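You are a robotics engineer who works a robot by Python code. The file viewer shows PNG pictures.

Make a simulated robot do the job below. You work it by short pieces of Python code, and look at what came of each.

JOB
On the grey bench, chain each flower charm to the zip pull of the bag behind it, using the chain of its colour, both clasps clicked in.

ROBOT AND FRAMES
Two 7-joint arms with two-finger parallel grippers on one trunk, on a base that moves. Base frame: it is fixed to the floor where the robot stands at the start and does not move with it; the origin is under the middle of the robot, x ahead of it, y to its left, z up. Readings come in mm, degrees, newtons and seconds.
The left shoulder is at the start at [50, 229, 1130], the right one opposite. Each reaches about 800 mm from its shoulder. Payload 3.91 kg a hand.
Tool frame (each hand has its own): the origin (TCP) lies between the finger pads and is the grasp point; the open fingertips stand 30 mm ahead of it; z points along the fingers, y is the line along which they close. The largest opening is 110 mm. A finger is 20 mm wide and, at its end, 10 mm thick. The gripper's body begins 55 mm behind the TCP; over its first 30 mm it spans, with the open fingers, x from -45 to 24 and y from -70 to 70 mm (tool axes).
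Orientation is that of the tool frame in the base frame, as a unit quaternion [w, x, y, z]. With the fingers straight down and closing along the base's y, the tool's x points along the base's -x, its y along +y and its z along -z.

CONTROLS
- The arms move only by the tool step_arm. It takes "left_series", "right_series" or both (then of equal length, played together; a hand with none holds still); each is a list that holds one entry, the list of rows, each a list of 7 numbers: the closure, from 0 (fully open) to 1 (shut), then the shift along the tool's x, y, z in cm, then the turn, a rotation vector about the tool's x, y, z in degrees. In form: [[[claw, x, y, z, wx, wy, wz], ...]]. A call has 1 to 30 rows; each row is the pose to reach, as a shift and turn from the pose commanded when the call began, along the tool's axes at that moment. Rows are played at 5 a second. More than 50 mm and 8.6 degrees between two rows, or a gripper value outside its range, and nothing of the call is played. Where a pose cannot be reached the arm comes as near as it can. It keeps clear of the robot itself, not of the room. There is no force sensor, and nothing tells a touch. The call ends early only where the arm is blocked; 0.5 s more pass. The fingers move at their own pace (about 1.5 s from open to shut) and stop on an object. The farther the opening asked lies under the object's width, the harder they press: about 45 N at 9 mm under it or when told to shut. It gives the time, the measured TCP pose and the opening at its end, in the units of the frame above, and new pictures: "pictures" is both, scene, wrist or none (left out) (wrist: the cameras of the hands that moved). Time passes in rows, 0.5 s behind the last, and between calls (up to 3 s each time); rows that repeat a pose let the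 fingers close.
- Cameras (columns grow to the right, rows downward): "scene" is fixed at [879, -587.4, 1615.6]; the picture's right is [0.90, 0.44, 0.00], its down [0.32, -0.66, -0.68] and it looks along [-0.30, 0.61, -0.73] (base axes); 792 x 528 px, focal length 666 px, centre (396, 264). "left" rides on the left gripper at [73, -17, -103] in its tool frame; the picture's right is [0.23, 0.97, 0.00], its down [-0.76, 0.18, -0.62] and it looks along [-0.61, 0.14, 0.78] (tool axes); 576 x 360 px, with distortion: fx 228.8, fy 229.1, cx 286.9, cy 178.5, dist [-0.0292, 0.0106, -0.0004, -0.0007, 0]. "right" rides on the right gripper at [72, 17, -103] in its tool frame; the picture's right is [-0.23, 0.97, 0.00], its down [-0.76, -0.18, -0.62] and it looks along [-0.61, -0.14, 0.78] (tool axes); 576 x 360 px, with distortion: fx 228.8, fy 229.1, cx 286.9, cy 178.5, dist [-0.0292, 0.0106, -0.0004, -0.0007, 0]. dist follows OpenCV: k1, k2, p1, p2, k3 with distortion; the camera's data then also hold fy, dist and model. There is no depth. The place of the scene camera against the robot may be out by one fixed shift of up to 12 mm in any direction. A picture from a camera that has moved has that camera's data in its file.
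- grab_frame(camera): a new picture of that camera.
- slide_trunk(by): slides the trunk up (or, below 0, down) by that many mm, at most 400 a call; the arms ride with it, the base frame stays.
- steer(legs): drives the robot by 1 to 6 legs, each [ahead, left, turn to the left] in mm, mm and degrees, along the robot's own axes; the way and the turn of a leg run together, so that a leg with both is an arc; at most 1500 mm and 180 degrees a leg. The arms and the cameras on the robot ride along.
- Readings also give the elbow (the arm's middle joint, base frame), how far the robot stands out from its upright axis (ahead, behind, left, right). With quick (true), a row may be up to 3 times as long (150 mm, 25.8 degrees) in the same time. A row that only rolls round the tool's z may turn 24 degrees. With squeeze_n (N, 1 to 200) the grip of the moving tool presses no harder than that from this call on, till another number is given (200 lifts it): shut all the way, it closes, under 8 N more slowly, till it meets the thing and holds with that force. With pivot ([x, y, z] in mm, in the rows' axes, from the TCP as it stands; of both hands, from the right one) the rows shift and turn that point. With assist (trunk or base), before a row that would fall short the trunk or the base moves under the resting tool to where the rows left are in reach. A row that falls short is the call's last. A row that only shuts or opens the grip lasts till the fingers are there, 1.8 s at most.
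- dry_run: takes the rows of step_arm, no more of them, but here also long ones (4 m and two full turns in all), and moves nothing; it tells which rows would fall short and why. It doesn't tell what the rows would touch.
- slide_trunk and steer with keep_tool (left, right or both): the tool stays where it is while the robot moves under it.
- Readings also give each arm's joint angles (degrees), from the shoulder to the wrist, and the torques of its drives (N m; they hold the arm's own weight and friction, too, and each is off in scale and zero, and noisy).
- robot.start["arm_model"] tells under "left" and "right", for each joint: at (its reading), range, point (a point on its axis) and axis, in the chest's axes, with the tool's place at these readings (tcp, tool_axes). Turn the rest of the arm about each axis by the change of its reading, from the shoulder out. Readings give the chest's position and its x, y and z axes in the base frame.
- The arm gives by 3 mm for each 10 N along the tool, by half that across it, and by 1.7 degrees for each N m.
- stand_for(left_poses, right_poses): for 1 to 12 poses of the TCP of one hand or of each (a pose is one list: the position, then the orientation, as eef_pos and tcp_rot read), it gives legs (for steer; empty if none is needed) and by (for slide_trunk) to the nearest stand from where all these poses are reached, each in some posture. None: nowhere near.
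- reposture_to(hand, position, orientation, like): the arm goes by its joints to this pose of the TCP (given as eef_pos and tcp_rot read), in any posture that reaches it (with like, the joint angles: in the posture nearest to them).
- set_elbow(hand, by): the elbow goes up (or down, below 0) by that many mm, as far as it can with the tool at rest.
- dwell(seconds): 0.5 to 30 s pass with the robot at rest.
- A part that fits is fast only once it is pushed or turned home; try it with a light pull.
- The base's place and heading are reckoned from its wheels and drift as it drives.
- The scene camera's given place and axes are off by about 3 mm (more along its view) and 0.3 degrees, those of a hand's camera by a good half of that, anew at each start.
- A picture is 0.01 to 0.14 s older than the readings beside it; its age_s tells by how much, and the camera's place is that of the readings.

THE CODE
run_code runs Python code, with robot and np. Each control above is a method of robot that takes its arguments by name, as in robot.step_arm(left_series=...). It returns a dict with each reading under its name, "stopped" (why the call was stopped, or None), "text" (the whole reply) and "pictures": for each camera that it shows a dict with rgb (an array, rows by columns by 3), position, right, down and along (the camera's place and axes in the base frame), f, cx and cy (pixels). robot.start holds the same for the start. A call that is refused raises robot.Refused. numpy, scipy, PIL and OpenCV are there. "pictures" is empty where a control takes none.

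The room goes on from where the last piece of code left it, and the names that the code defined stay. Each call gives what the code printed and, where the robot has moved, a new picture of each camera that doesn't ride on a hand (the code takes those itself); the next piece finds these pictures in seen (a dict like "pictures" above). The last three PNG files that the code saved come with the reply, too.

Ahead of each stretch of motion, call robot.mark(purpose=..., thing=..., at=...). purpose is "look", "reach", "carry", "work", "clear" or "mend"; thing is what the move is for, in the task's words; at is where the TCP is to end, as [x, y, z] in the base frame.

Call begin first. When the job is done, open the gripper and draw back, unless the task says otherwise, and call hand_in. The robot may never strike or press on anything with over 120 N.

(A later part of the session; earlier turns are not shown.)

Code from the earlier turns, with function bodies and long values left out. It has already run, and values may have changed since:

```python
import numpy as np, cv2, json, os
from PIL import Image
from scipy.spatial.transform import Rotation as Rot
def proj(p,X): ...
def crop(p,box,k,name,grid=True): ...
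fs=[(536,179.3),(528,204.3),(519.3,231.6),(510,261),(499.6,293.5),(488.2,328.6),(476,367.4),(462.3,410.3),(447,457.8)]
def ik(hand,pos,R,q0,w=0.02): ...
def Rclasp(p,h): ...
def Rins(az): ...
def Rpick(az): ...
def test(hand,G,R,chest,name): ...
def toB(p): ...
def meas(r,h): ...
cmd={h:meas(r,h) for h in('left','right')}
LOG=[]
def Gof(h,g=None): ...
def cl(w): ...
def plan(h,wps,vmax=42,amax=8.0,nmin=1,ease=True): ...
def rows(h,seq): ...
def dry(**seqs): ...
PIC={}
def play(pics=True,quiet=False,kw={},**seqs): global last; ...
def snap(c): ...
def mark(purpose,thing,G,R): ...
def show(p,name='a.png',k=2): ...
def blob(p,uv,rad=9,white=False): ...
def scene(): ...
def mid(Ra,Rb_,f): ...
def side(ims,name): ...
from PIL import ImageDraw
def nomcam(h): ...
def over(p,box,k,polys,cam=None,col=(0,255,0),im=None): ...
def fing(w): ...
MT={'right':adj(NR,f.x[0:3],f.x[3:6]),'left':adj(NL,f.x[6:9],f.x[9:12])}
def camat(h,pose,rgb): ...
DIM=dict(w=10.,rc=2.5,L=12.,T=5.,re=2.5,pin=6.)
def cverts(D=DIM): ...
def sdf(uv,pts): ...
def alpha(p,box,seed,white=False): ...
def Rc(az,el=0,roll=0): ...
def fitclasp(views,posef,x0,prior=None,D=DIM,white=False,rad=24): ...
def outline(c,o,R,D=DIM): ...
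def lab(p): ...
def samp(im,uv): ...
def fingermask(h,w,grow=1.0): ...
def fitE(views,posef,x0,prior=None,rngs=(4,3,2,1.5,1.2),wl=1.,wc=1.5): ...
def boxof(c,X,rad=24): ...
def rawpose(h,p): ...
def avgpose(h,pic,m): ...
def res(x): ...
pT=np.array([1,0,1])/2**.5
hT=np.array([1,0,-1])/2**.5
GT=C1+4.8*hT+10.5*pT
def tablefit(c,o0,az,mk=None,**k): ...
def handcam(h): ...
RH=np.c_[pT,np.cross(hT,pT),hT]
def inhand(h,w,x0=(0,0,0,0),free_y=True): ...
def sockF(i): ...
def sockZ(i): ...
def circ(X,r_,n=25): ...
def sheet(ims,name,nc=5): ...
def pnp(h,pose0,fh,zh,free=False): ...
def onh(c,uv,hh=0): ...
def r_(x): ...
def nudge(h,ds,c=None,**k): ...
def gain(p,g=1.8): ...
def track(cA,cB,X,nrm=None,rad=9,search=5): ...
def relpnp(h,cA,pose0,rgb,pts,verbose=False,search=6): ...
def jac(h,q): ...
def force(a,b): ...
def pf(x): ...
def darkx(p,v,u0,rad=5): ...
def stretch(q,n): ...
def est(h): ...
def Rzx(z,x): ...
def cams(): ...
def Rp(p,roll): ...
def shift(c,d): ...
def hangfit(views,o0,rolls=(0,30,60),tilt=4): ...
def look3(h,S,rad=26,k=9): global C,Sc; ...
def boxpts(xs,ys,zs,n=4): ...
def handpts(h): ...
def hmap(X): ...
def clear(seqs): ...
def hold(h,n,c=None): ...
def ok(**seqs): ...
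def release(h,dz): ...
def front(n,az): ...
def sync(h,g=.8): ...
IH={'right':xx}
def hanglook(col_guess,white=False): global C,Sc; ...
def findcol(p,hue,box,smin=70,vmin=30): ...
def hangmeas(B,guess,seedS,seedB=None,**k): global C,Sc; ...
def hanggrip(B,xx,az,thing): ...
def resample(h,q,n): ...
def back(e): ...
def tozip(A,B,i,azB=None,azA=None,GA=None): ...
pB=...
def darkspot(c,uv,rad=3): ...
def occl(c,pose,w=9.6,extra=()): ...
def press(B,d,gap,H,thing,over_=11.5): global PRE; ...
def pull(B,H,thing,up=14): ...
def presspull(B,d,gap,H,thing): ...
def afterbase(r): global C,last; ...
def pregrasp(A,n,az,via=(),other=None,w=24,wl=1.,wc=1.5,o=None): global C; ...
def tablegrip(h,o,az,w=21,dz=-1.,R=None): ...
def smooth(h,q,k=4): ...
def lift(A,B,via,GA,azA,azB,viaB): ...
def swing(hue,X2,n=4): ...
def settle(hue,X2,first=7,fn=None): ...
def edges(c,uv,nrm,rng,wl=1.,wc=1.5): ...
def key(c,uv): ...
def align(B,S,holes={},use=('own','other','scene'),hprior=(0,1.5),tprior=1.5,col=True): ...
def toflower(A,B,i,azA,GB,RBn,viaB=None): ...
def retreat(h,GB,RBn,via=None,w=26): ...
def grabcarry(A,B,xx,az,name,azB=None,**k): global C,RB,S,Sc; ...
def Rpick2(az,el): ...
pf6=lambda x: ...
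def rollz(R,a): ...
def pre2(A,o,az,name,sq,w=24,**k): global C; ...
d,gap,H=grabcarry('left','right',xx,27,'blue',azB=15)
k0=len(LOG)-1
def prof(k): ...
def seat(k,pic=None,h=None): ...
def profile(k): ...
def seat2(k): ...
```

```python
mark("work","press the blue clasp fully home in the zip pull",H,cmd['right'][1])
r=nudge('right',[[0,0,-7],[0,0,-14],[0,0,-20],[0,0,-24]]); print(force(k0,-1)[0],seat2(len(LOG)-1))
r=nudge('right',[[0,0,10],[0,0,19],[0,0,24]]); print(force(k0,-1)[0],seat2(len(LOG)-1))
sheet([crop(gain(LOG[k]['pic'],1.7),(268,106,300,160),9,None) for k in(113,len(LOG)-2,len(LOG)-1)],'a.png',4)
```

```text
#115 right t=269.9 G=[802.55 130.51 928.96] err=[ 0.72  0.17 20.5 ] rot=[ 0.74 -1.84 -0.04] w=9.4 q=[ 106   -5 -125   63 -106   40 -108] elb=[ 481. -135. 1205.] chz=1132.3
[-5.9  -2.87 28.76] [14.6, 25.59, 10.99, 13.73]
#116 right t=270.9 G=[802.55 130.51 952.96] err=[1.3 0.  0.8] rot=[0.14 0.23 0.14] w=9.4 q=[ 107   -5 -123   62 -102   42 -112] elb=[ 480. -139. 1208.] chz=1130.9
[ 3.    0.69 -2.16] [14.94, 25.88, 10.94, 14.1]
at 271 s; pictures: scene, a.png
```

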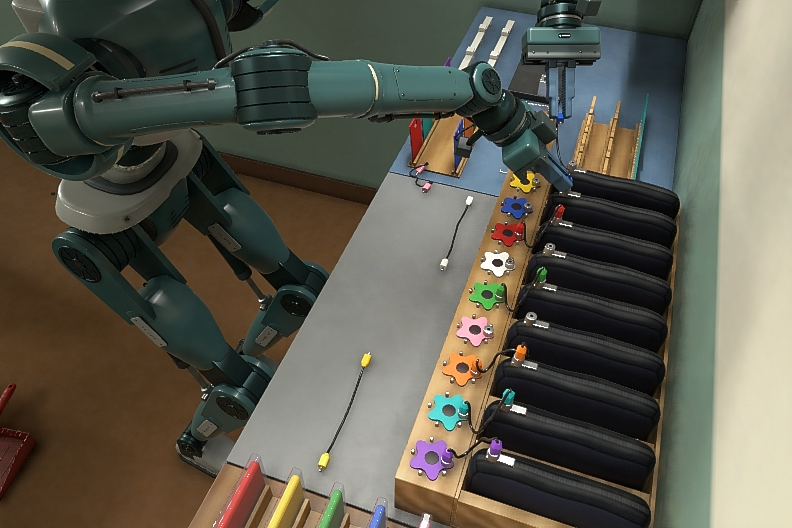

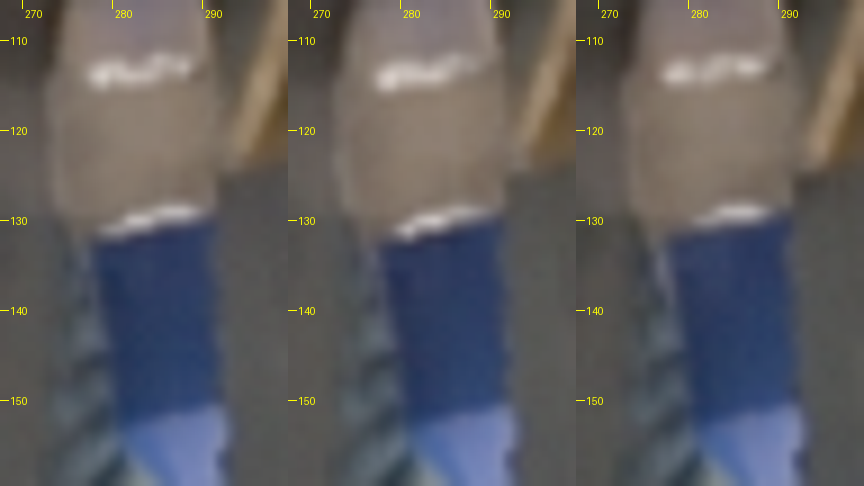

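```python
Sc=scene(); C=cams()
side([crop(gain(Sc,1.6),(505,195,575,255),8,None),crop(gain(Sc,1.6),(435,380,530,475),7,None)],'a.png')
show(gain(PIC['right'],1.4),'b.png')
```

```text
at 271 s; pictures: a.png, b.png
```

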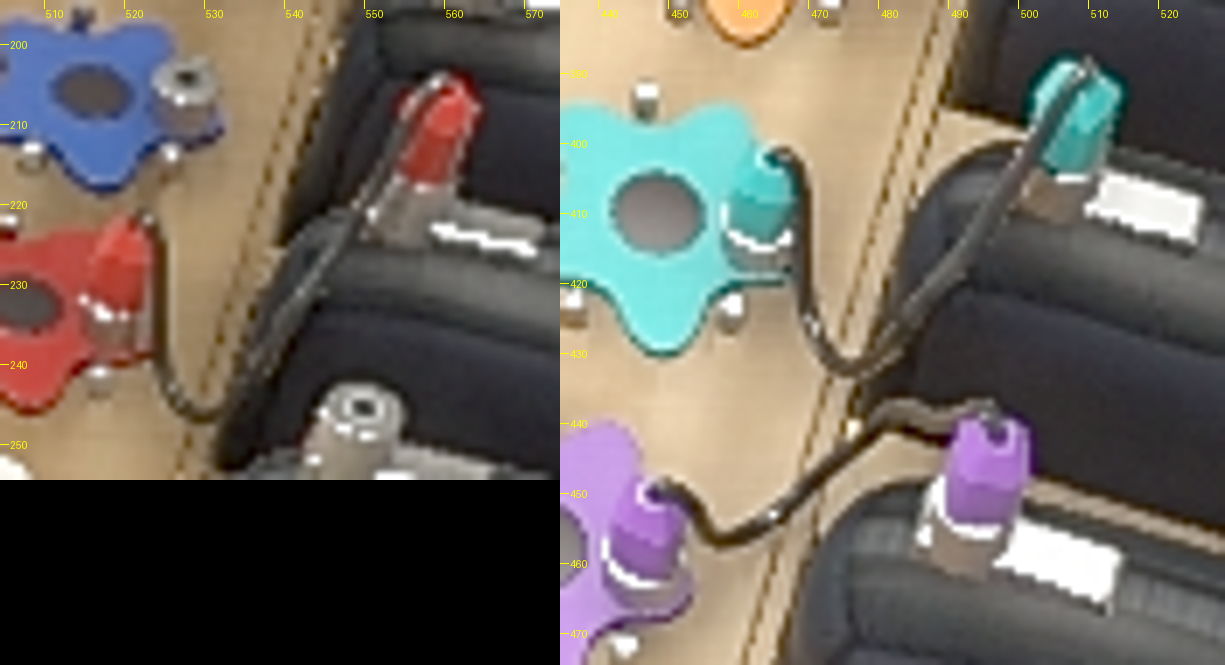

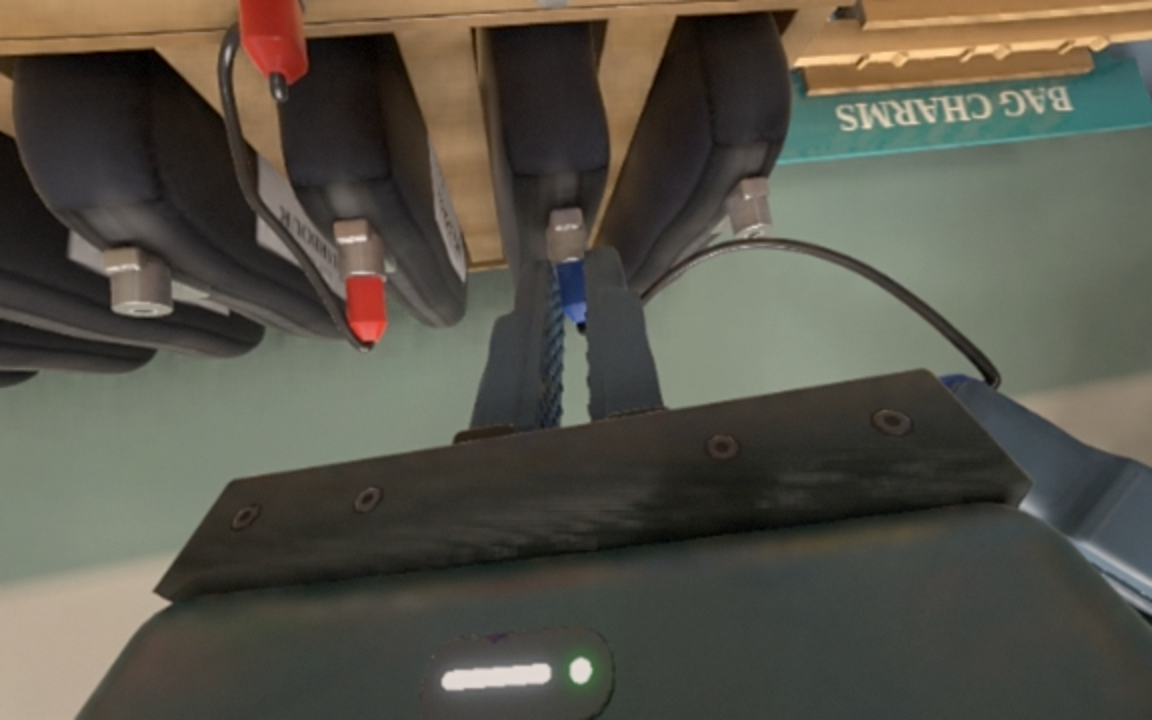

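```python
def camof(k): L=LOG[k]; return camat(L['h'],avgpose(L['h'],L['pic'],L['meas']),L['pic']['rgb'])
def strip(c,X,k=14):
    "patch round a socket, rectified to mm (up is up)"
    d=c['position']-X; d[2]=0; d/=np.linalg.norm(d); e=np.cross([0,0,1],d)
    a,b=np.meshgrid(np.arange(-9,9,1/k),np.arange(24,-14,-1/k)); Q=X+a[...,None]*e+b[...,None]*np.array([0,0,1.])+5.1*d
    uv=proj(c,Q.reshape(-1,3)).reshape(a.shape+(2,)).astype(np.float32)
    return Image.fromarray(cv2.remap(gain(c,1.5)['rgb'],uv[...,0],uv[...,1],cv2.INTER_CUBIC))
todo=[('reZ',116,sockZ(2)),('blZ',116,sockZ(1)),('teZ',65,sockZ(7)),('orZ',49,sockZ(6)),('grZ',92,sockZ(4)),('teZ',69,sockZ(7)),('teF',69,sockF(7)),('orF',53,sockF(6)),('grF',92,sockF(4))]
ims=[]
for n,k,X in todo:
    c=camof(k); im=strip(c,X,10); dr=ImageDraw.Draw(im); dr.text((3,3),f"{n} {k} {np.linalg.norm(c['position']-X):.0f}",fill=(255,255,0))
    for z in range(-10,25,5): dr.line([(0,(24-z)*10),(12,(24-z)*10)],fill=(255,255,0))
    ims.append(im)
sheet(ims,'a.png',9)
```

```text
at 271 s; pictures: a.png
```

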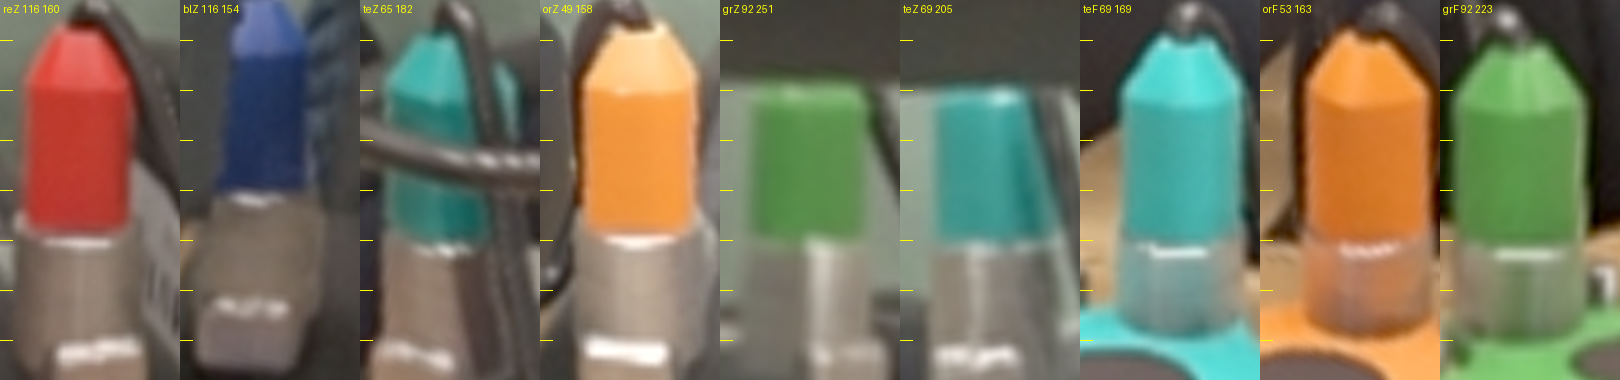

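```python
PG=1.8   # from now on the barrel is gripped this much further back
mark("clear","blue clasp in the zip pull",[600,-130,885],Rpick(90))
release('right',-3.2)
sq,S,RA=toflower('left','right',1,-5,[600,-130,885],Rpick(90),viaB=[690,10,985])
if ok(**sq):
    mark("carry","other blue clasp to the blue flower",S,RA); r=play(**sq); C=cams(); Sc=scene()
    d,gap,H=align('left',S,use=('own','scene'),holes={'scene':fs[1]},hprior=(.5,1),tprior=.5)
```

```text
span 113.51545235771862
{'left': 22, 'right': 18} every row is in reach {'left': (23, 20), 'right': (51, 0), 'hands': (47, 0)}
#118 left t=276.6 G=[751.07 128.84 912.3 ] err=[-0.42  0.04 -0.34] rot=[ 0.29  0.15 -0.03] w=9.7 q=[ 104   24 -120   96 -130   54  -91] elb=[ 466.  387. 1191.] chz=1130.4
#119 right t=276.6 G=[ 600. -130.  885.] err=[ 0.45 -1.1   0.22] rot=[ 0.3  -0.31 -0.12] w=23.1 q=[  97   59 -116   95  -40   51  -80] elb=[ 355. -437. 1140.] chz=1130.4
holes {'own': array([290.6, 118.2]), 'scene': array([528. , 204.3])} H-S [ 0.01  1.8  -0.08]
fit p,y,h,tilt [-0.2   0.98  0.23 -0.2   0.84] sd [0.14 0.13 0.33 0.55] ball-hole [-0.84 -1.92  8.08] face gap 13.3
at 277 s; pictures: scene, a.png
```

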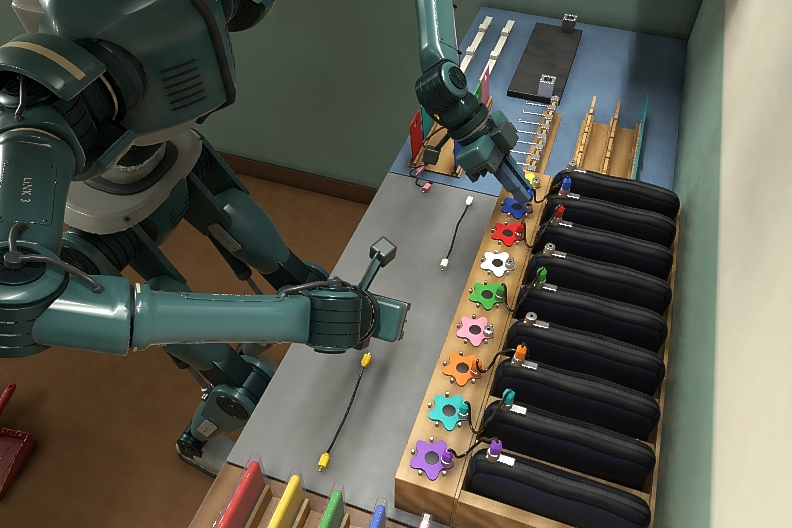

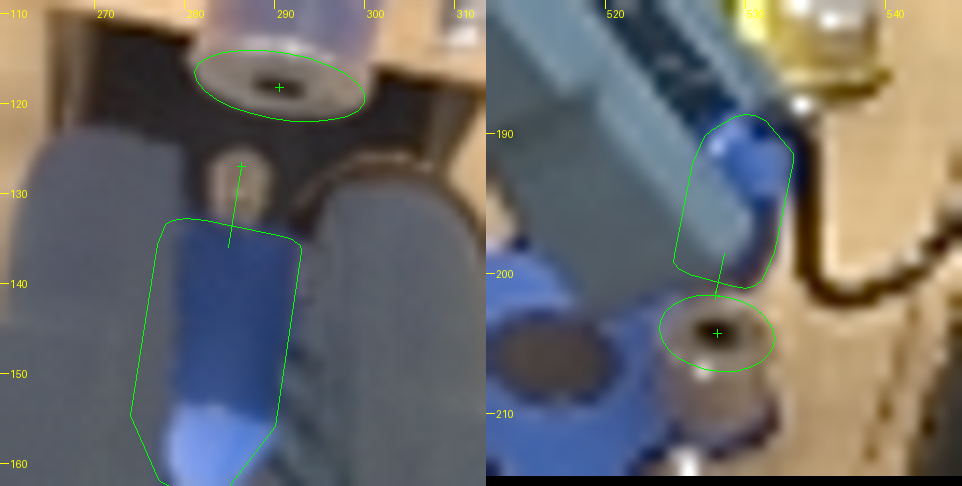

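```python
def seatp(): print('seat',[tuple(map(float,seat(k))) for k in(len(LOG)-2,len(LOG)-1)])
e=presspull('left',np.array([.8,1.9]),13.3,H,"blue clasp in the blue flower"); seatp()
```

```text
#120 left t=278.2 G=[751.87 130.74 887.5 ] err=[-0.25  1.15 11.36] rot=[ 0.25 -1.08  0.38] w=9.7 q=[ 102   24 -120   96 -134   53  -88] elb=[ 467.  389. 1181.] chz=1130.4
force [-6.35  3.02 20.66] face-hole [ 0.89  1.23 -0.51]
#121 left t=279.2 G=[751.87 130.74 901.5 ] err=[-0.09  0.83 -0.14] rot=[ 0.18  0.06 -0.07] w=9.7 q=[ 103   24 -120   96 -131   53  -90] elb=[ 469.  389. 1186.] chz=1130.9
force [ 0.19 -0.31 -0.27] face-hole [0.65 1.19 2.53]
seat [(0.69, -13.19, 13.88), (0.83, -13.21, 14.04)]
at 279 s; pictures: scene, a.png
```

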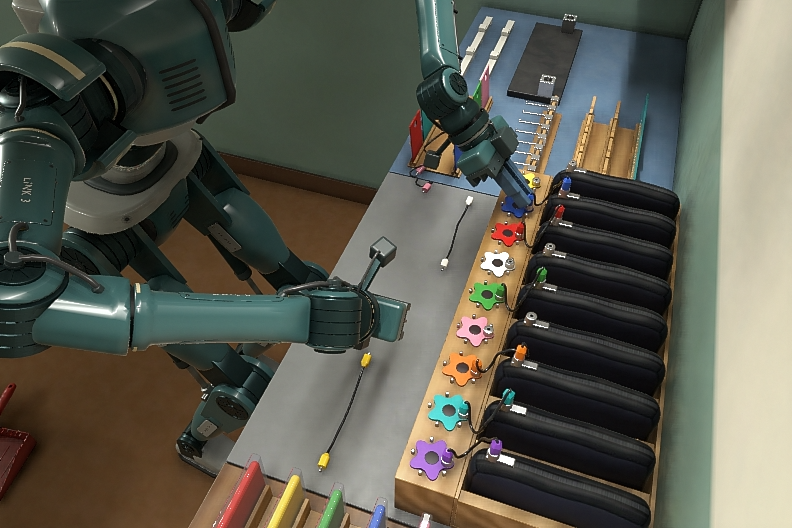

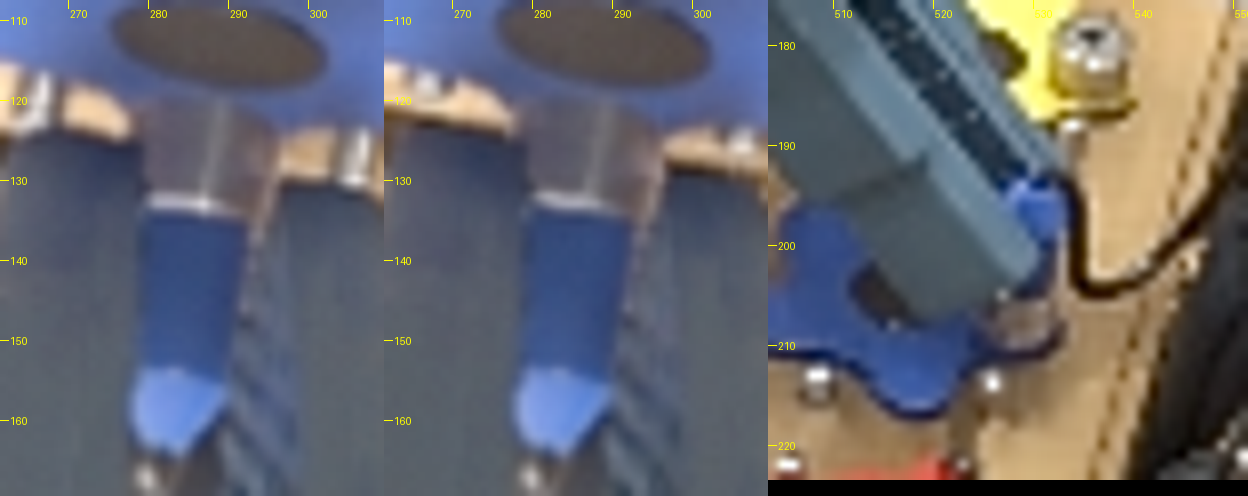

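```python
def tablegrip(h,o,az,w=21,dz=-.7,R=None):
    p,R_=est(h); Gm=p+R_@GT; sync(h,.5)
    R=Rpick(az) if R is None else R; o=np.array(o)+(Gof(h)-Gm)*[1,1,0]+[0,0,dz]-PG*(R@pT)
    q=plan(h,[(o+[0,0,7],R,cl(w)),(o,R,cl(w))],vmax=10); q+=[(q[-1][0],R,1.)]
    r=play(**{h:q}); xx,cost,im=inhand(h,10,(PG,0,0,0)); print('in hand',xx,cost,'z',(est(h)[0]+est(h)[1]@GT)[2]); IH[h]=xx; return im
def hanggrip(B,xx,az,thing):
    p,R_=est(B); Gm=p+R_@GT; sync(B,.6); R=Rins(az); hL=R@hT
    Gt=np.array(xx[:3])-.2*hL-np.array([np.tan(np.radians(xx[3])),np.tan(np.radians(xx[4])),0])*7+[0,0,PG+(Gof(B)-Gm)[2]]
    q=plan(B,[(Gt+16*hL,mid(cmd[B][1],R,.8),cl(24)),(Gt,R,cl(21))],vmax=14); q+=[(q[-1][0],R,cl(21)),(q[-1][0],R,1.)]
    if not ok(**{B:q}): return None
    mark("reach",thing,Gt,R); play(**{B:q}); x_,cost,im=inhand(B,10,(PG,0,0,0)); print('in hand',x_,cost); IH[B]=x_
    p,R_=est(B); S_=scene(); o=p+R_@(GT+x_[0]*pT)
    side([im,over(gain(S_,1.3),boxof(S_,o+[0,0,8],18),20,outline(S_,o,R_@RH))],'a.png'); return x_
mark("clear","blue clasp in the flower",[620,165,930],Rins(-8))
release('left',-2.8)
o=front('yellowL',90)+[1,0,0]
qr=plan('right',[(o-5*Rc(89)[:,0]+[0,0,20],Rpick(89),cl(24))],vmax=22)
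o,az=pre2('right',o,89,'yellow',dict(right=qr,left=retreat('left',[620,165,930],Rins(-8))))
```

```text
{'right': 5, 'left': 6} every row is in reach {'left': (34, 0), 'right': (38, 4), 'hands': (238, 0)}
#123 right t=281.6 G=[ 588.31 -173.02  826.9 ] err=[ 0.4  -1.25 -0.38] rot=[ 0.31 -0.21  0.22] w=23.1 q=[  88   62 -115   91  -39   51  -90] elb=[ 342. -445. 1119.] chz=1131.1
#124 left t=281.6 G=[620. 165. 930.] err=[ 0.58 -0.19  0.66] rot=[-0.08 -0.38  0.11] w=25.6 q=[ 110   39 -121  129 -139   65  -80] elb=[ 426.  458. 1208.] chz=1131.1
[ 588.53 -168.99  806.9 ] 91.1472505226943 6.89510409215028
at 282 s; pictures: scene, a.png
```

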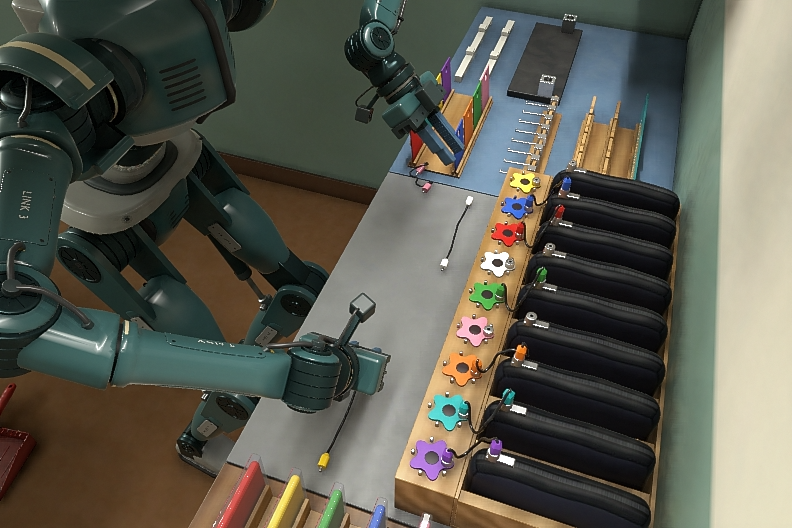

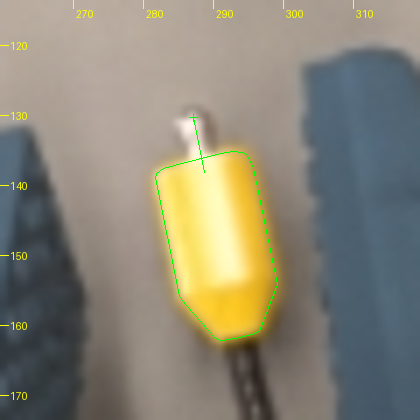

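```python
im=tablegrip('right',o,90.5); im.resize((400,400)).save('b.png')
GA=[632,85,1060]
sq,X2=lift('right','left',[[589,-185,890],[590,-180,965],[605,-70,1030]],GA,75,-5,[[598,105,908]])
X2=X2+Rc(75)[:,0]*PG
if 9<LOG[-1]['w']<10.3 and ok(**sq):
    mark("carry","yellow chain, lifted so its second clasp dangles",GA,Rpick(75))
    r=play(**sq); hanglook(X2+[0,0,8]); uv=settle(25,X2,10); xx=hangmeas('left',X2+[0,0,8],uv)
```

```text
#125 right t=283.4 G=[ 588.09 -170.46  806.2 ] err=[-0.63  0.39 -0.18] rot=[ 0.08  0.2  -0.33] w=9.8 q=[  85   60 -114   88  -38   50  -93] elb=[ 352. -443. 1111.] chz=1131.1
in hand [ 0.62 -0.09 -0.37  2.25] 4.1733949680504985 z 806.7622495235416
{'right': 21, 'left': 21} every row is in reach {'left': (110, 20), 'right': (21, 0), 'hands': (86, 18)}
#126 right t=288.3 G=[ 632.   85. 1060.] err=[0.62 0.74 0.62] rot=[-0.12  0.22 -0.28] w=9.8 q=[ 119   29 -112   97  -49   38  -24] elb=[ 426. -320. 1259.] chz=1131.1
#127 left t=288.3 G=[590.05  65.44 897.6 ] err=[-0.56 -1.44 -1.44] rot=[ 0.11 -0.19  0.03] w=25.6 q=[ 102   16 -116  122 -138   79  -65] elb=[ 485.  344. 1186.] chz=1131.1
299.7 [442.41 207.45] 0.06
centre [627.12  68.08 907.17] [0.6, 0.6]
fit [626.76  68.54 898.69  -0.71  -0.93  35.33] 18.464163368533434
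at 300 s; pictures: scene, b.png, a.png
```

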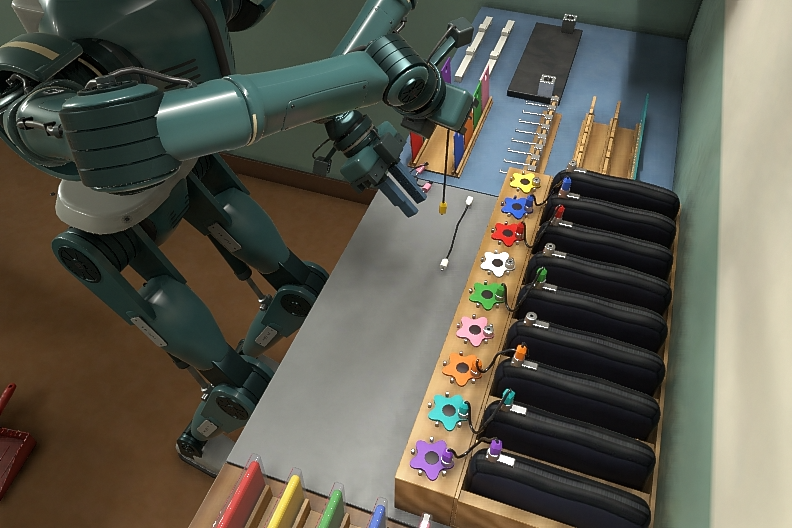

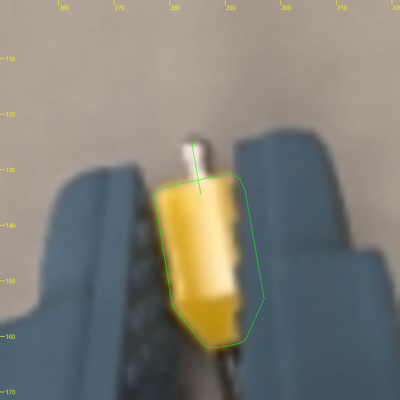

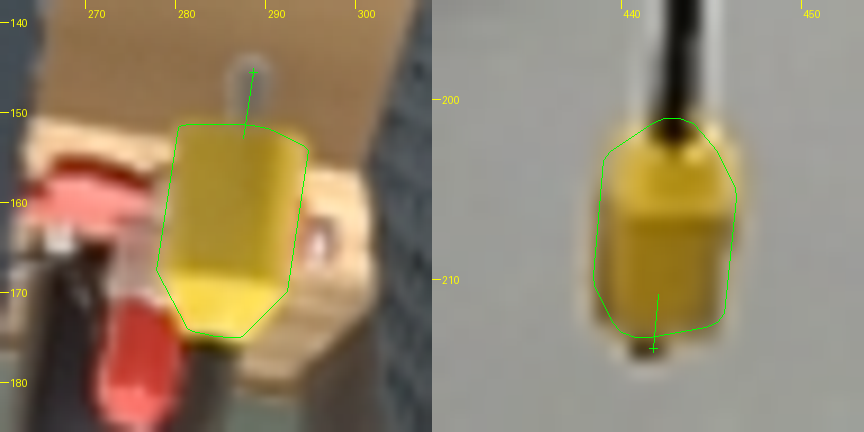

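```python
import inspect
PIC['left']=snap('left'); C=cams(); Sc=scene()
o=np.array(xx[:3]); ims=[]
for roll in (20,35):
    R=Rins(roll)@RH
    ims+= [over(gain(C['left'],1.2),boxof(C['left'],o+[0,0,8]),9,outline(C['left'],o,R)),over(Sc,boxof(Sc,o+[0,0,8],12),18,outline(Sc,o,R))]
side(ims,'a.png')
side([crop(C['left'],boxof(C['left'],o+[0,0,8]),9,None),crop(Sc,boxof(Sc,o+[0,0,8],12),18,None)],'b.png')
Image.fromarray(Sc['rgb']).save('c.png')
```

```text
at 300 s; pictures: a.png, b.png, c.png
```

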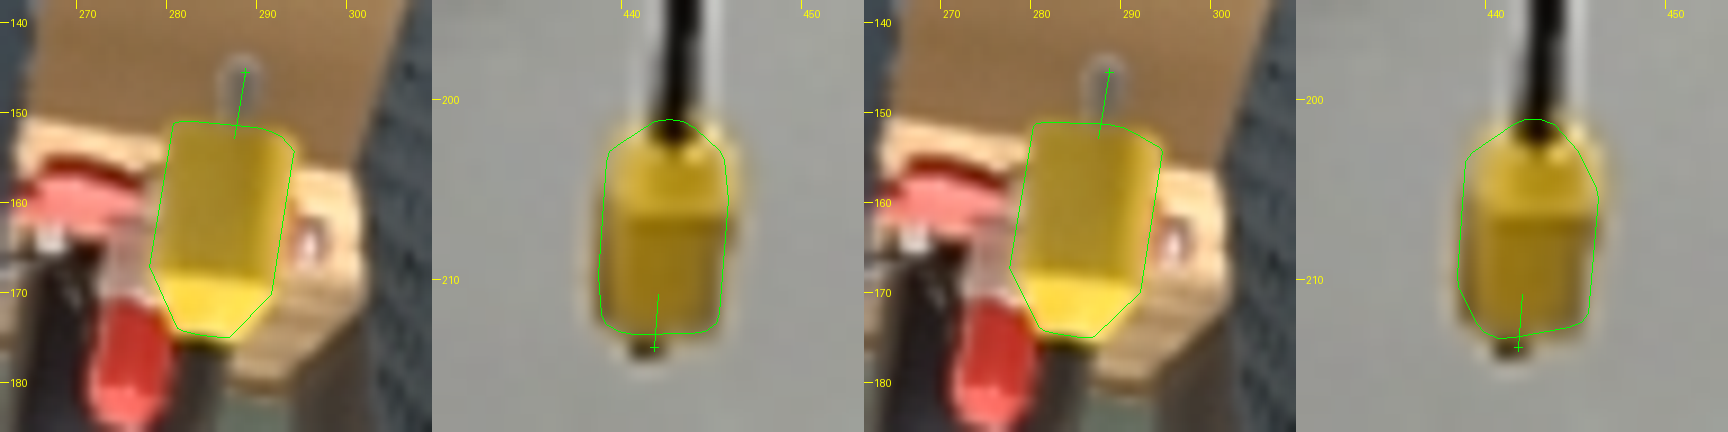

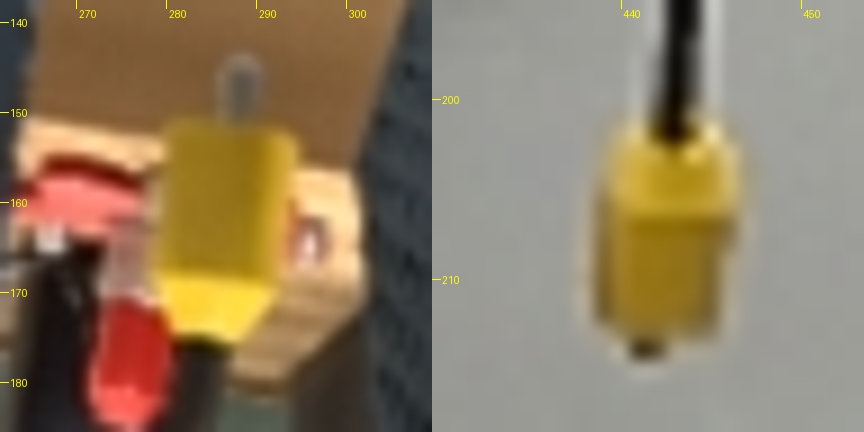

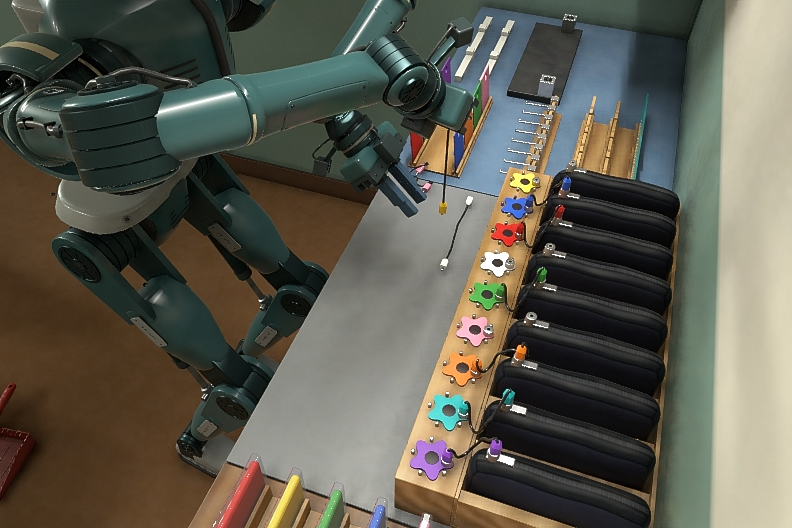

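```python
d,gap,H=grabcarry('right','left',xx,19,'yellow',azB=-12)
```

```text
{'left': 7} every row is in reach {'left': (110, 0), 'hands': (48, 4)}
#128 left t=301.5 G=[627.03  68.72 901.01] err=[-0.43  0.93  0.35] rot=[ 0.16  0.04 -0.18] w=9.5 q=[  99    7 -112  106 -126   91  -57] elb=[ 492.  296. 1171.] chz=1131.1
in hand [ 2.03 -0.   -0.49  2.37] 6.980653037026736
span [133. 119. 108. 102. 102. 103. 107. 110. 112. 111. 110. 109.]
{'right': 12, 'left': 12} every row is in reach {'left': (15, 11), 'right': (83, 11), 'hands': (36, 4)}
#129 right t=304.8 G=[ 768.86  114.22 1012.4 ] err=[ 1.18  0.85 -0.88] rot=[ 0.12 -0.06 -0.05] w=9.8 q=[ 102   12 -106   57  -46   46  -39] elb=[ 485. -225. 1186.] chz=1131.4
#130 left t=304.8 G=[800.86 194.22 961.9 ] err=[-1.01  2.18  0.86] rot=[-0.08  0.16  0.11] w=9.5 q=[ 106   35 -115   89 -115   44 -121] elb=[ 445.  440. 1195.] chz=1131.4
holes {'own': array([289.53, 118.86]), 'other': array([285.54,  70.51]), 'scene': array([572., 162.])} H-S [0.65 1.71 0.4 ]
fit p,y,h,tilt [ 1.4   0.66  0.05 -1.48  0.25] sd [0.1  0.09 0.47 1.98] ball-hole [-2.08 -0.27  5.26] face gap 10.5
at 305 s; pictures: scene, b.png, a.png
```

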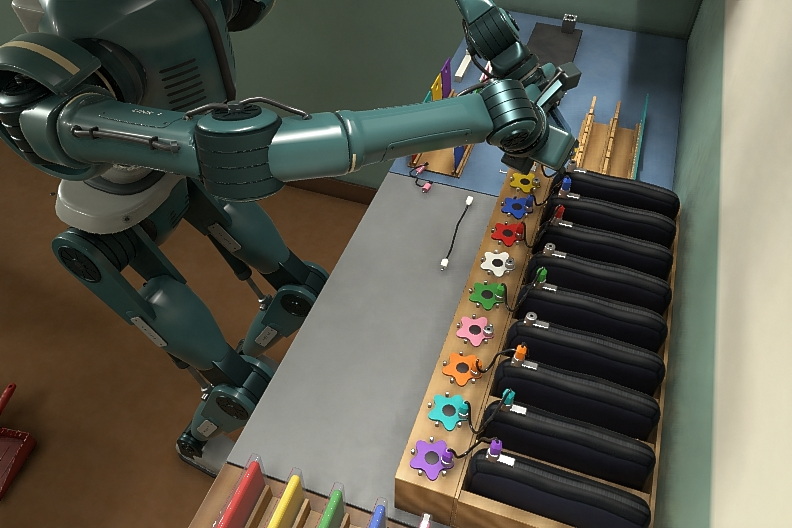

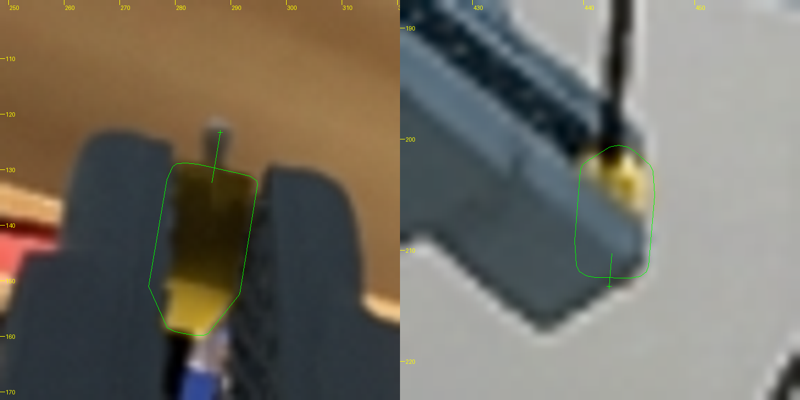

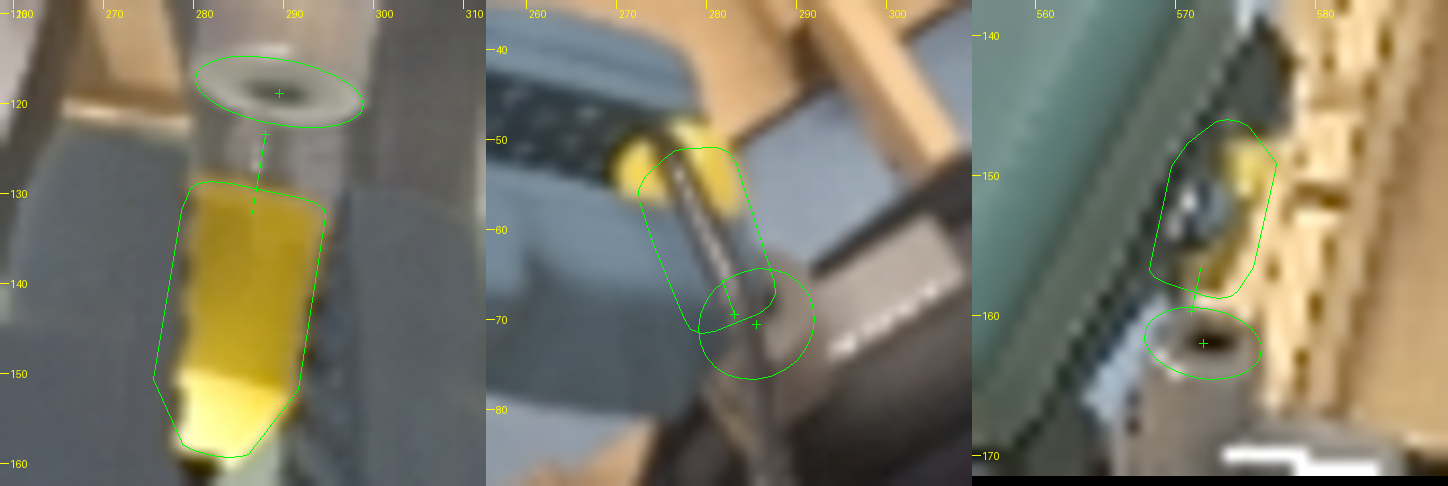

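```python
cO=C['right']; cB=C['left']
side([crop(gain(cO,1.3),(262,40,300,86),18,5),crop(gain(Sc,1.3),(562,140,584,170),27,5)],'a.png')
pB=est('left'); R=pB[1]@RH
for h in(0,1,2):
    o=pB[0]+pB[1]@(GT+1.8*pT+h*hT)
    print(h,'top',proj(cO,o-R[:,0]*DIM[0]),proj(Sc,o-R[:,0]*DIM[0]),'ball',proj(Sc,o+R[:,0]*5.2), o+R[:,0]*5.2)
print(DIM,H,proj(cO,H),proj(Sc,H),proj(cB,H),d,gap)
```

```text
Traceback (most recent call last):
  File "code114", line 2, in <module>
    side([crop(gain(cO,1.3),(262,40,300,86),18,5),crop(gain(Sc,1.3),(562,140,584,170),27,5)],'a.png')
          ~~~~^^^^^^^^^^^^^^^^^^^^^^^^^^^^^^^^^^^
  File "code2", line 42, in crop
    if name: im.save(name)
             ~~~~~~~^^^^^^
ValueError: unknown file extension:
at 305 s; pictures: none, as the robot has not moved
```

```python
side([crop(gain(cO,1.3),(262,40,300,86),18,None),crop(gain(Sc,1.3),(562,140,584,170),27,None)],'a.png')
pB=est('left'); R=pB[1]@RH
for h in(0,1,2):
    o=pB[0]+pB[1]@(GT+1.8*pT+h*hT)
    print(h,'top',proj(cO,o-R[:,0]*DIM[0]),proj(Sc,o-R[:,0]*DIM[0]),'ball',proj(Sc,o+R[:,0]*5.2), o+R[:,0]*5.2)
print(DIM,H,proj(cO,H),proj(Sc,H),proj(cB,H),d,gap, pB[1]@hT)
```

```text
Traceback (most recent call last):
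  File "code115", line 5, in <module>
    print(h,'top',proj(cO,o-R[:,0]*DIM[0]),proj(Sc,o-R[:,0]*DIM[0]),'ball',proj(Sc,o+R[:,0]*5.2), o+R[:,0]*5.2)
                                   ~~~^^^
KeyError: 0
at 305 s; pictures: a.png
```

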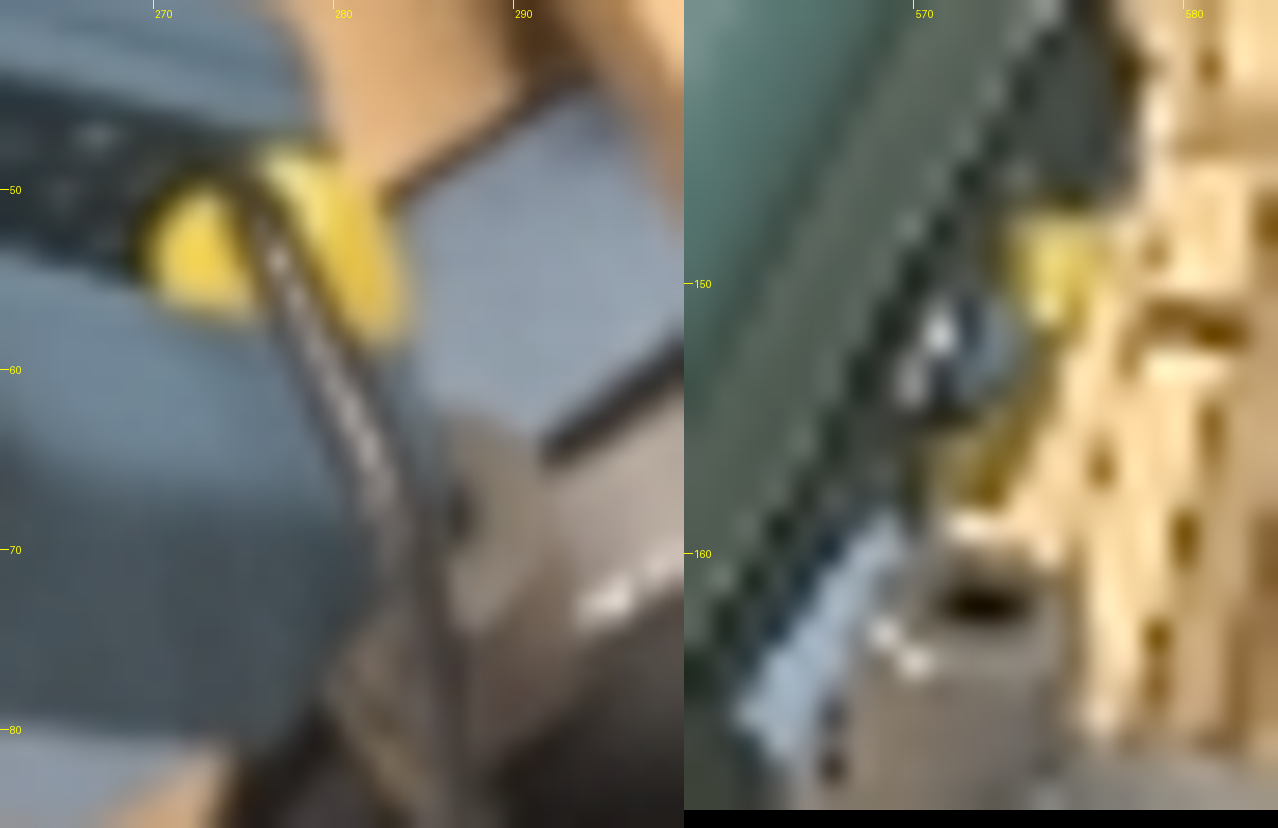

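```python
d,gap,H=align('left',S,holes={'scene':(572.5,161.9),'other':(285.1,68.5)},tprior=1,hprior=(1,1.5))
```

```text
holes {'own': array([289.53, 118.86]), 'other': array([285.1,  68.5]), 'scene': array([572.5, 161.9])} H-S [0.94 2.06 0.58]
fit p,y,h,tilt [ 1.04  0.36  0.5  -0.44  0.57] sd [0.09 0.1  0.27 1.09] ball-hole [-2.84 -0.25  5.44] face gap 10.6
at 305 s; pictures: a.png
```

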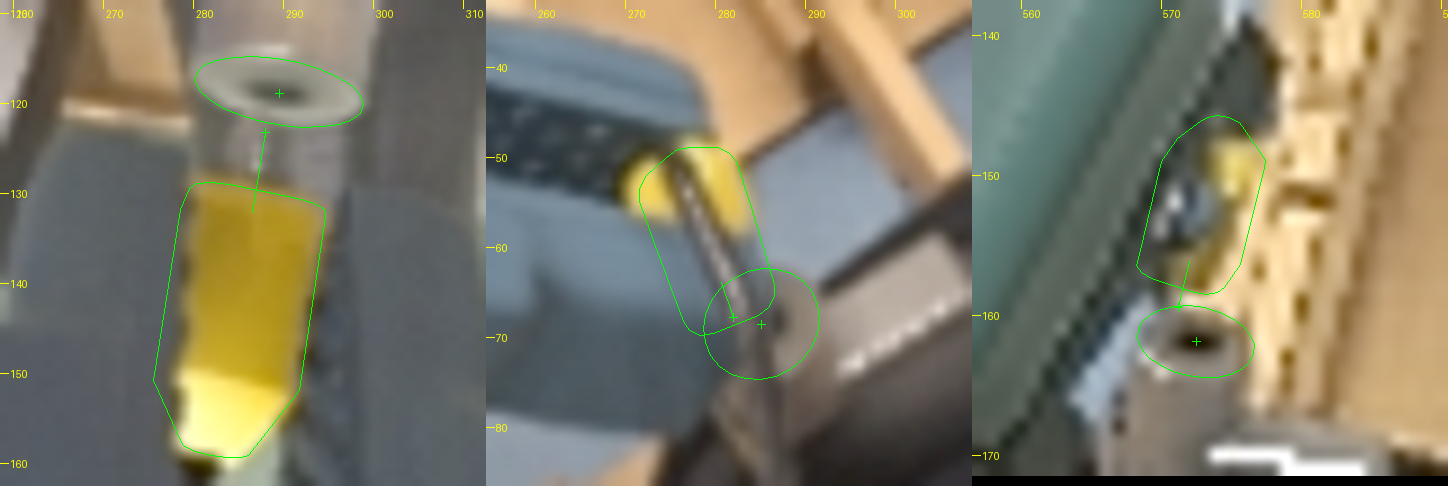

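```python
e=presspull('left',d+[.1,0,0],gap,H,"yellow clasp into the zip pull"); seatp()
```

```text
#131 left t=306.6 G=[803.8  194.47 939.76] err=[-0.21  1.18 10.  ] rot=[-0.21 -1.29  0.16] w=9.5 q=[ 104   34 -115   88 -119   42 -119] elb=[ 446.  434. 1188.] chz=1133.1
force [-5.4   3.22 19.52] face-hole [ 2.58 -0.96 -0.25]
#132 left t=307.8 G=[803.8  194.47 953.76] err=[0.1  2.05 1.2 ] rot=[0.03 0.18 0.16] w=9.5 q=[ 104   34 -115   87 -116   43 -121] elb=[ 447.  435. 1191.] chz=1131.3
force [-1.71  0.8   0.19] face-hole [ 2.06 -0.21  2.76]
seat [(4.14, -11.11, 15.25), (4.36, -11.11, 15.47)]
at 308 s; pictures: scene, a.png
```

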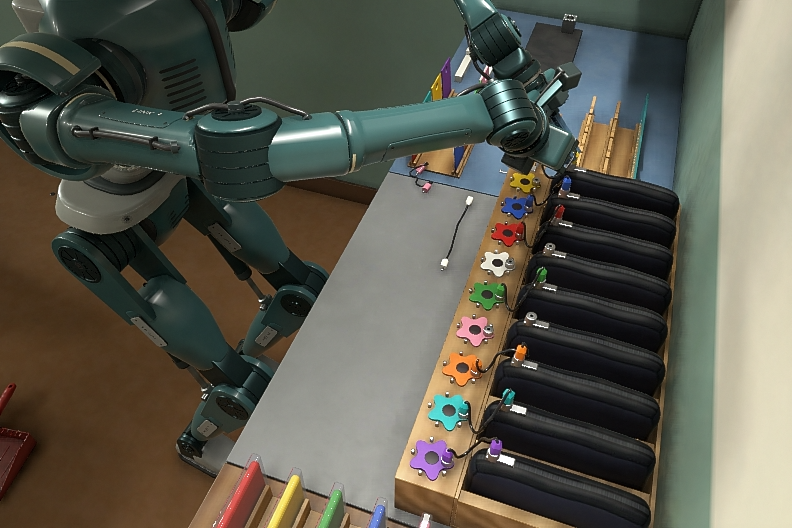

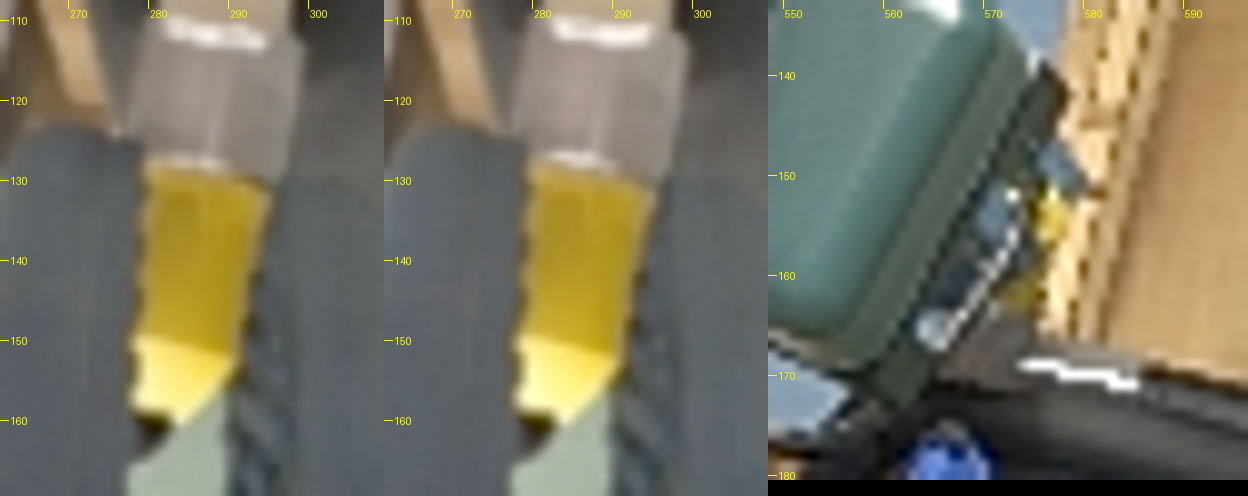

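```python
for k,L in enumerate(LOG):
    G=L['cmd'][0]+L['cmd'][1]@GT
    if k>40 and G[0]>745 and G[2]<955 and L['pic'] is not None and L['w']<11 and abs((L['cmd'][1]@pT)[2]+1)<.05:
        e=L['meas'][0]-L['cmd'][0]; er=np.degrees(Rot.from_matrix(L['meas'][1]@L['cmd'][1].T).as_rotvec())
        print(k,L['h'],G,'err',e,'rot',er,tuple(map(float,seat(k))))
```

```text
Traceback (most recent call last):
  File "code118", line 2, in <module>
    G=L['cmd'][0]+L['cmd'][1]@GT
      ~~~~~~~~^^^
TypeError: 'NoneType' object is not subscriptable
at 308 s; pictures: none, as the robot has not moved
```

```python
for k,L in enumerate(LOG):
    if L.get('cmd') is None or L.get('pic') is None: continue
    G=L['cmd'][0]+L['cmd'][1]@GT
    if k>20 and G[0]>745 and (G[2]<957 and G[0]>780 or G[2]<908) and L['w']<11 and abs((L['cmd'][1]@pT)[2]+1)<.05:
        e=L['meas'][0]-L['cmd'][0]; er=np.degrees(Rot.from_matrix(L['meas'][1]@L['cmd'][1].T).as_rotvec())
        print(k,L['h'],G,'err',e,'rot',er,tuple(map(float,seat(k))))
```

```text
21 left [ 800.8 -199.4  935.5] err [-1.09  0.59 12.46] rot [-0.25 -1.58 -0.28] (0.68, -13.61, 14.29)
22 left [ 800.8 -199.4  950.5] err [-1.3   1.42  2.06] rot [-0.24  0.17 -0.17] (0.94, -13.62, 14.56)
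32 left [802.84 -68.08 937.43] err [-0.44  1.52 11.43] rot [-0.18 -1.09 -0.15] (2.27, -11.99, 14.25)
33 left [802.84 -68.08 951.43] err [-0.82 -0.05  0.23] rot [ 0.11  0.11 -0.15] (2.33, -12.0, 14.33)
37 right [748.7 -67.4 886.9] err [ 0.86  0.95 10.36] rot [ 0.04 -1.06 -0.33] (0.02, -13.96, 13.97)
38 right [748.7 -67.4 900.9] err [ 0.28  1.12 -0.74] rot [ 0.14  0.32 -0.22] (0.07, -13.96, 14.03)
50 left [ 800.23 -265.29  937.8 ] err [-0.14 -0.08  9.36] rot [-0.76 -1.32 -0.11] (1.21, -13.86, 15.07)
51 left [ 800.23 -265.29  951.8 ] err [ 0.14  1.39 -2.84] rot [-0.21  0.08 -0.02] (1.25, -13.8, 15.05)
55 right [ 751.63 -264.64  886.9 ] err [ 0.75  0.19 10.26] rot [ 0.11 -1.07 -0.18] (0.84, -13.98, 14.82)
56 right [ 751.63 -264.64  900.9 ] err [-1.2   1.53 -1.04] rot [0.25 0.16 0.08] (0.88, -13.9, 14.78)
66 right [ 801.64 -330.32  937.22] err [-0.33 -0.77 11.94] rot [ 0.36 -1.2  -0.44] (1.95, -13.41, 15.36)
67 right [ 801.64 -330.32  951.22] err [ 0.19 -0.63 -1.46] rot [ 0.07  0.12 -0.26] (2.11, -13.37, 15.48)
71 left [ 750.24 -331.22  886.4 ] err [ 0.23  1.31 12.46] rot [-0.14 -1.41 -0.35] (0.9, -13.24, 14.15)
72 left [ 750.24 -331.22  900.4 ] err [ 0.68  0.85 -0.24] rot [ 0.19  0.31 -0.31] (0.89, -13.15, 14.04)
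89 left [800.78  65.56 936.4 ] err [ 1.16 -1.76 11.36] rot [-0.42 -1.51  0.17] (1.37, -13.78, 15.15)
90 left [800.78  65.56 950.4 ] err [ 0.07  0.08 -0.64] rot [0.08 0.12 0.21] (1.85, -13.81, 15.66)
94 right [751.18  65.36 886.5 ] err [-0.77 -0.59 12.06] rot [ 0.08 -1.32 -0.18] (0.79, -13.2, 13.99)
95 right [751.18  65.36 900.5 ] err [0.18 1.51 0.56] rot [ 0.06 -0.08 -0.12] (0.87, -13.22, 14.08)
109 right [802.55 130.51 935.06] err [ 0.71  0.07 12.3 ] rot [ 0.6  -1.02  0.19] (0.86, -14.65, 15.51)
110 right [802.55 130.51 949.06] err [ 0.42  0.21 -0.9 ] rot [ 0.04 -0.03 -0.15] (0.75, -14.67, 15.42)
112 right [802.55 130.51 949.96] err [ 0.19 -0.06  0.5 ] rot [0.14 0.23 0.14] (3.93, -11.6, 15.53)
113 right [802.55 130.51 936.96] err [-0.92 -0.03 12.3 ] rot [ 0.5  -1.34 -0.13] (3.08, -11.62, 14.69)
114 right [802.55 130.51 952.96] err [ 0.75 -0.43 -1.1 ] rot [ 0.09  0.12 -0.01] (3.29, -11.61, 14.9)
115 right [802.55 130.51 928.96] err [ 0.72  0.17 20.5 ] rot [ 0.74 -1.84 -0.04] (2.97, -11.63, 14.6)
116 right [802.55 130.51 952.96] err [1.3 0.  0.8] rot [0.14 0.23 0.14] (3.34, -11.6, 14.94)
120 left [751.87 130.74 887.5 ] err [-0.25  1.15 11.36] rot [ 0.25 -1.08  0.38] (0.69, -13.19, 13.88)
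121 left [751.87 130.74 901.5 ] err [-0.09  0.83 -0.14] rot [ 0.18  0.06 -0.07] (0.83, -13.21, 14.04)
131 left [803.8  194.47 939.76] err [-0.21  1.18 10.  ] rot [-0.21 -1.29  0.16] (4.14, -11.11, 15.25)
132 left [803.8  194.47 953.76] err [0.1  2.05 1.2 ] rot [0.03 0.18 0.16] (4.36, -11.11, 15.47)
at 308 s; pictures: none, as the robot has not moved
```

```python
def rect(k,pic=None,h=None,sc=14):
    L=LOG[k]; h=h or L['h']; im=(pic or L['pic'])['rgb'].astype(float); sh=seat(k,pic,h)[1]
    t=np.arange(-20,16,1/sc)+ (sh+13.5); y=np.arange(-10,10,1/sc)
    T,Y=np.meshgrid(t,y,indexing='ij'); X=GT+T.reshape(-1,1)*pT+5.1*hT+Y.reshape(-1,1)*np.array([0,1.,0])
    V=samp(im,proj(MT[h],X)).reshape(T.shape+(3,)); V=np.clip(V*1.5,0,255).astype(np.uint8); I=Image.fromarray(V); D=ImageDraw.Draw(I)
    for tt in(0,14.3):
        yy=(tt+6.5)*sc; D.line([(0,yy),(30,yy)],fill=(0,255,0)); D.line([(I.width-30,yy),(I.width,yy)],fill=(0,255,0))
    D.text((3,3),str(k),fill=(255,255,0)); return I
from PIL import ImageDraw
side([rect(k) for k in(21,32,109,115,131,132)],'a.png')
```

```text
at 308 s; pictures: a.png
```

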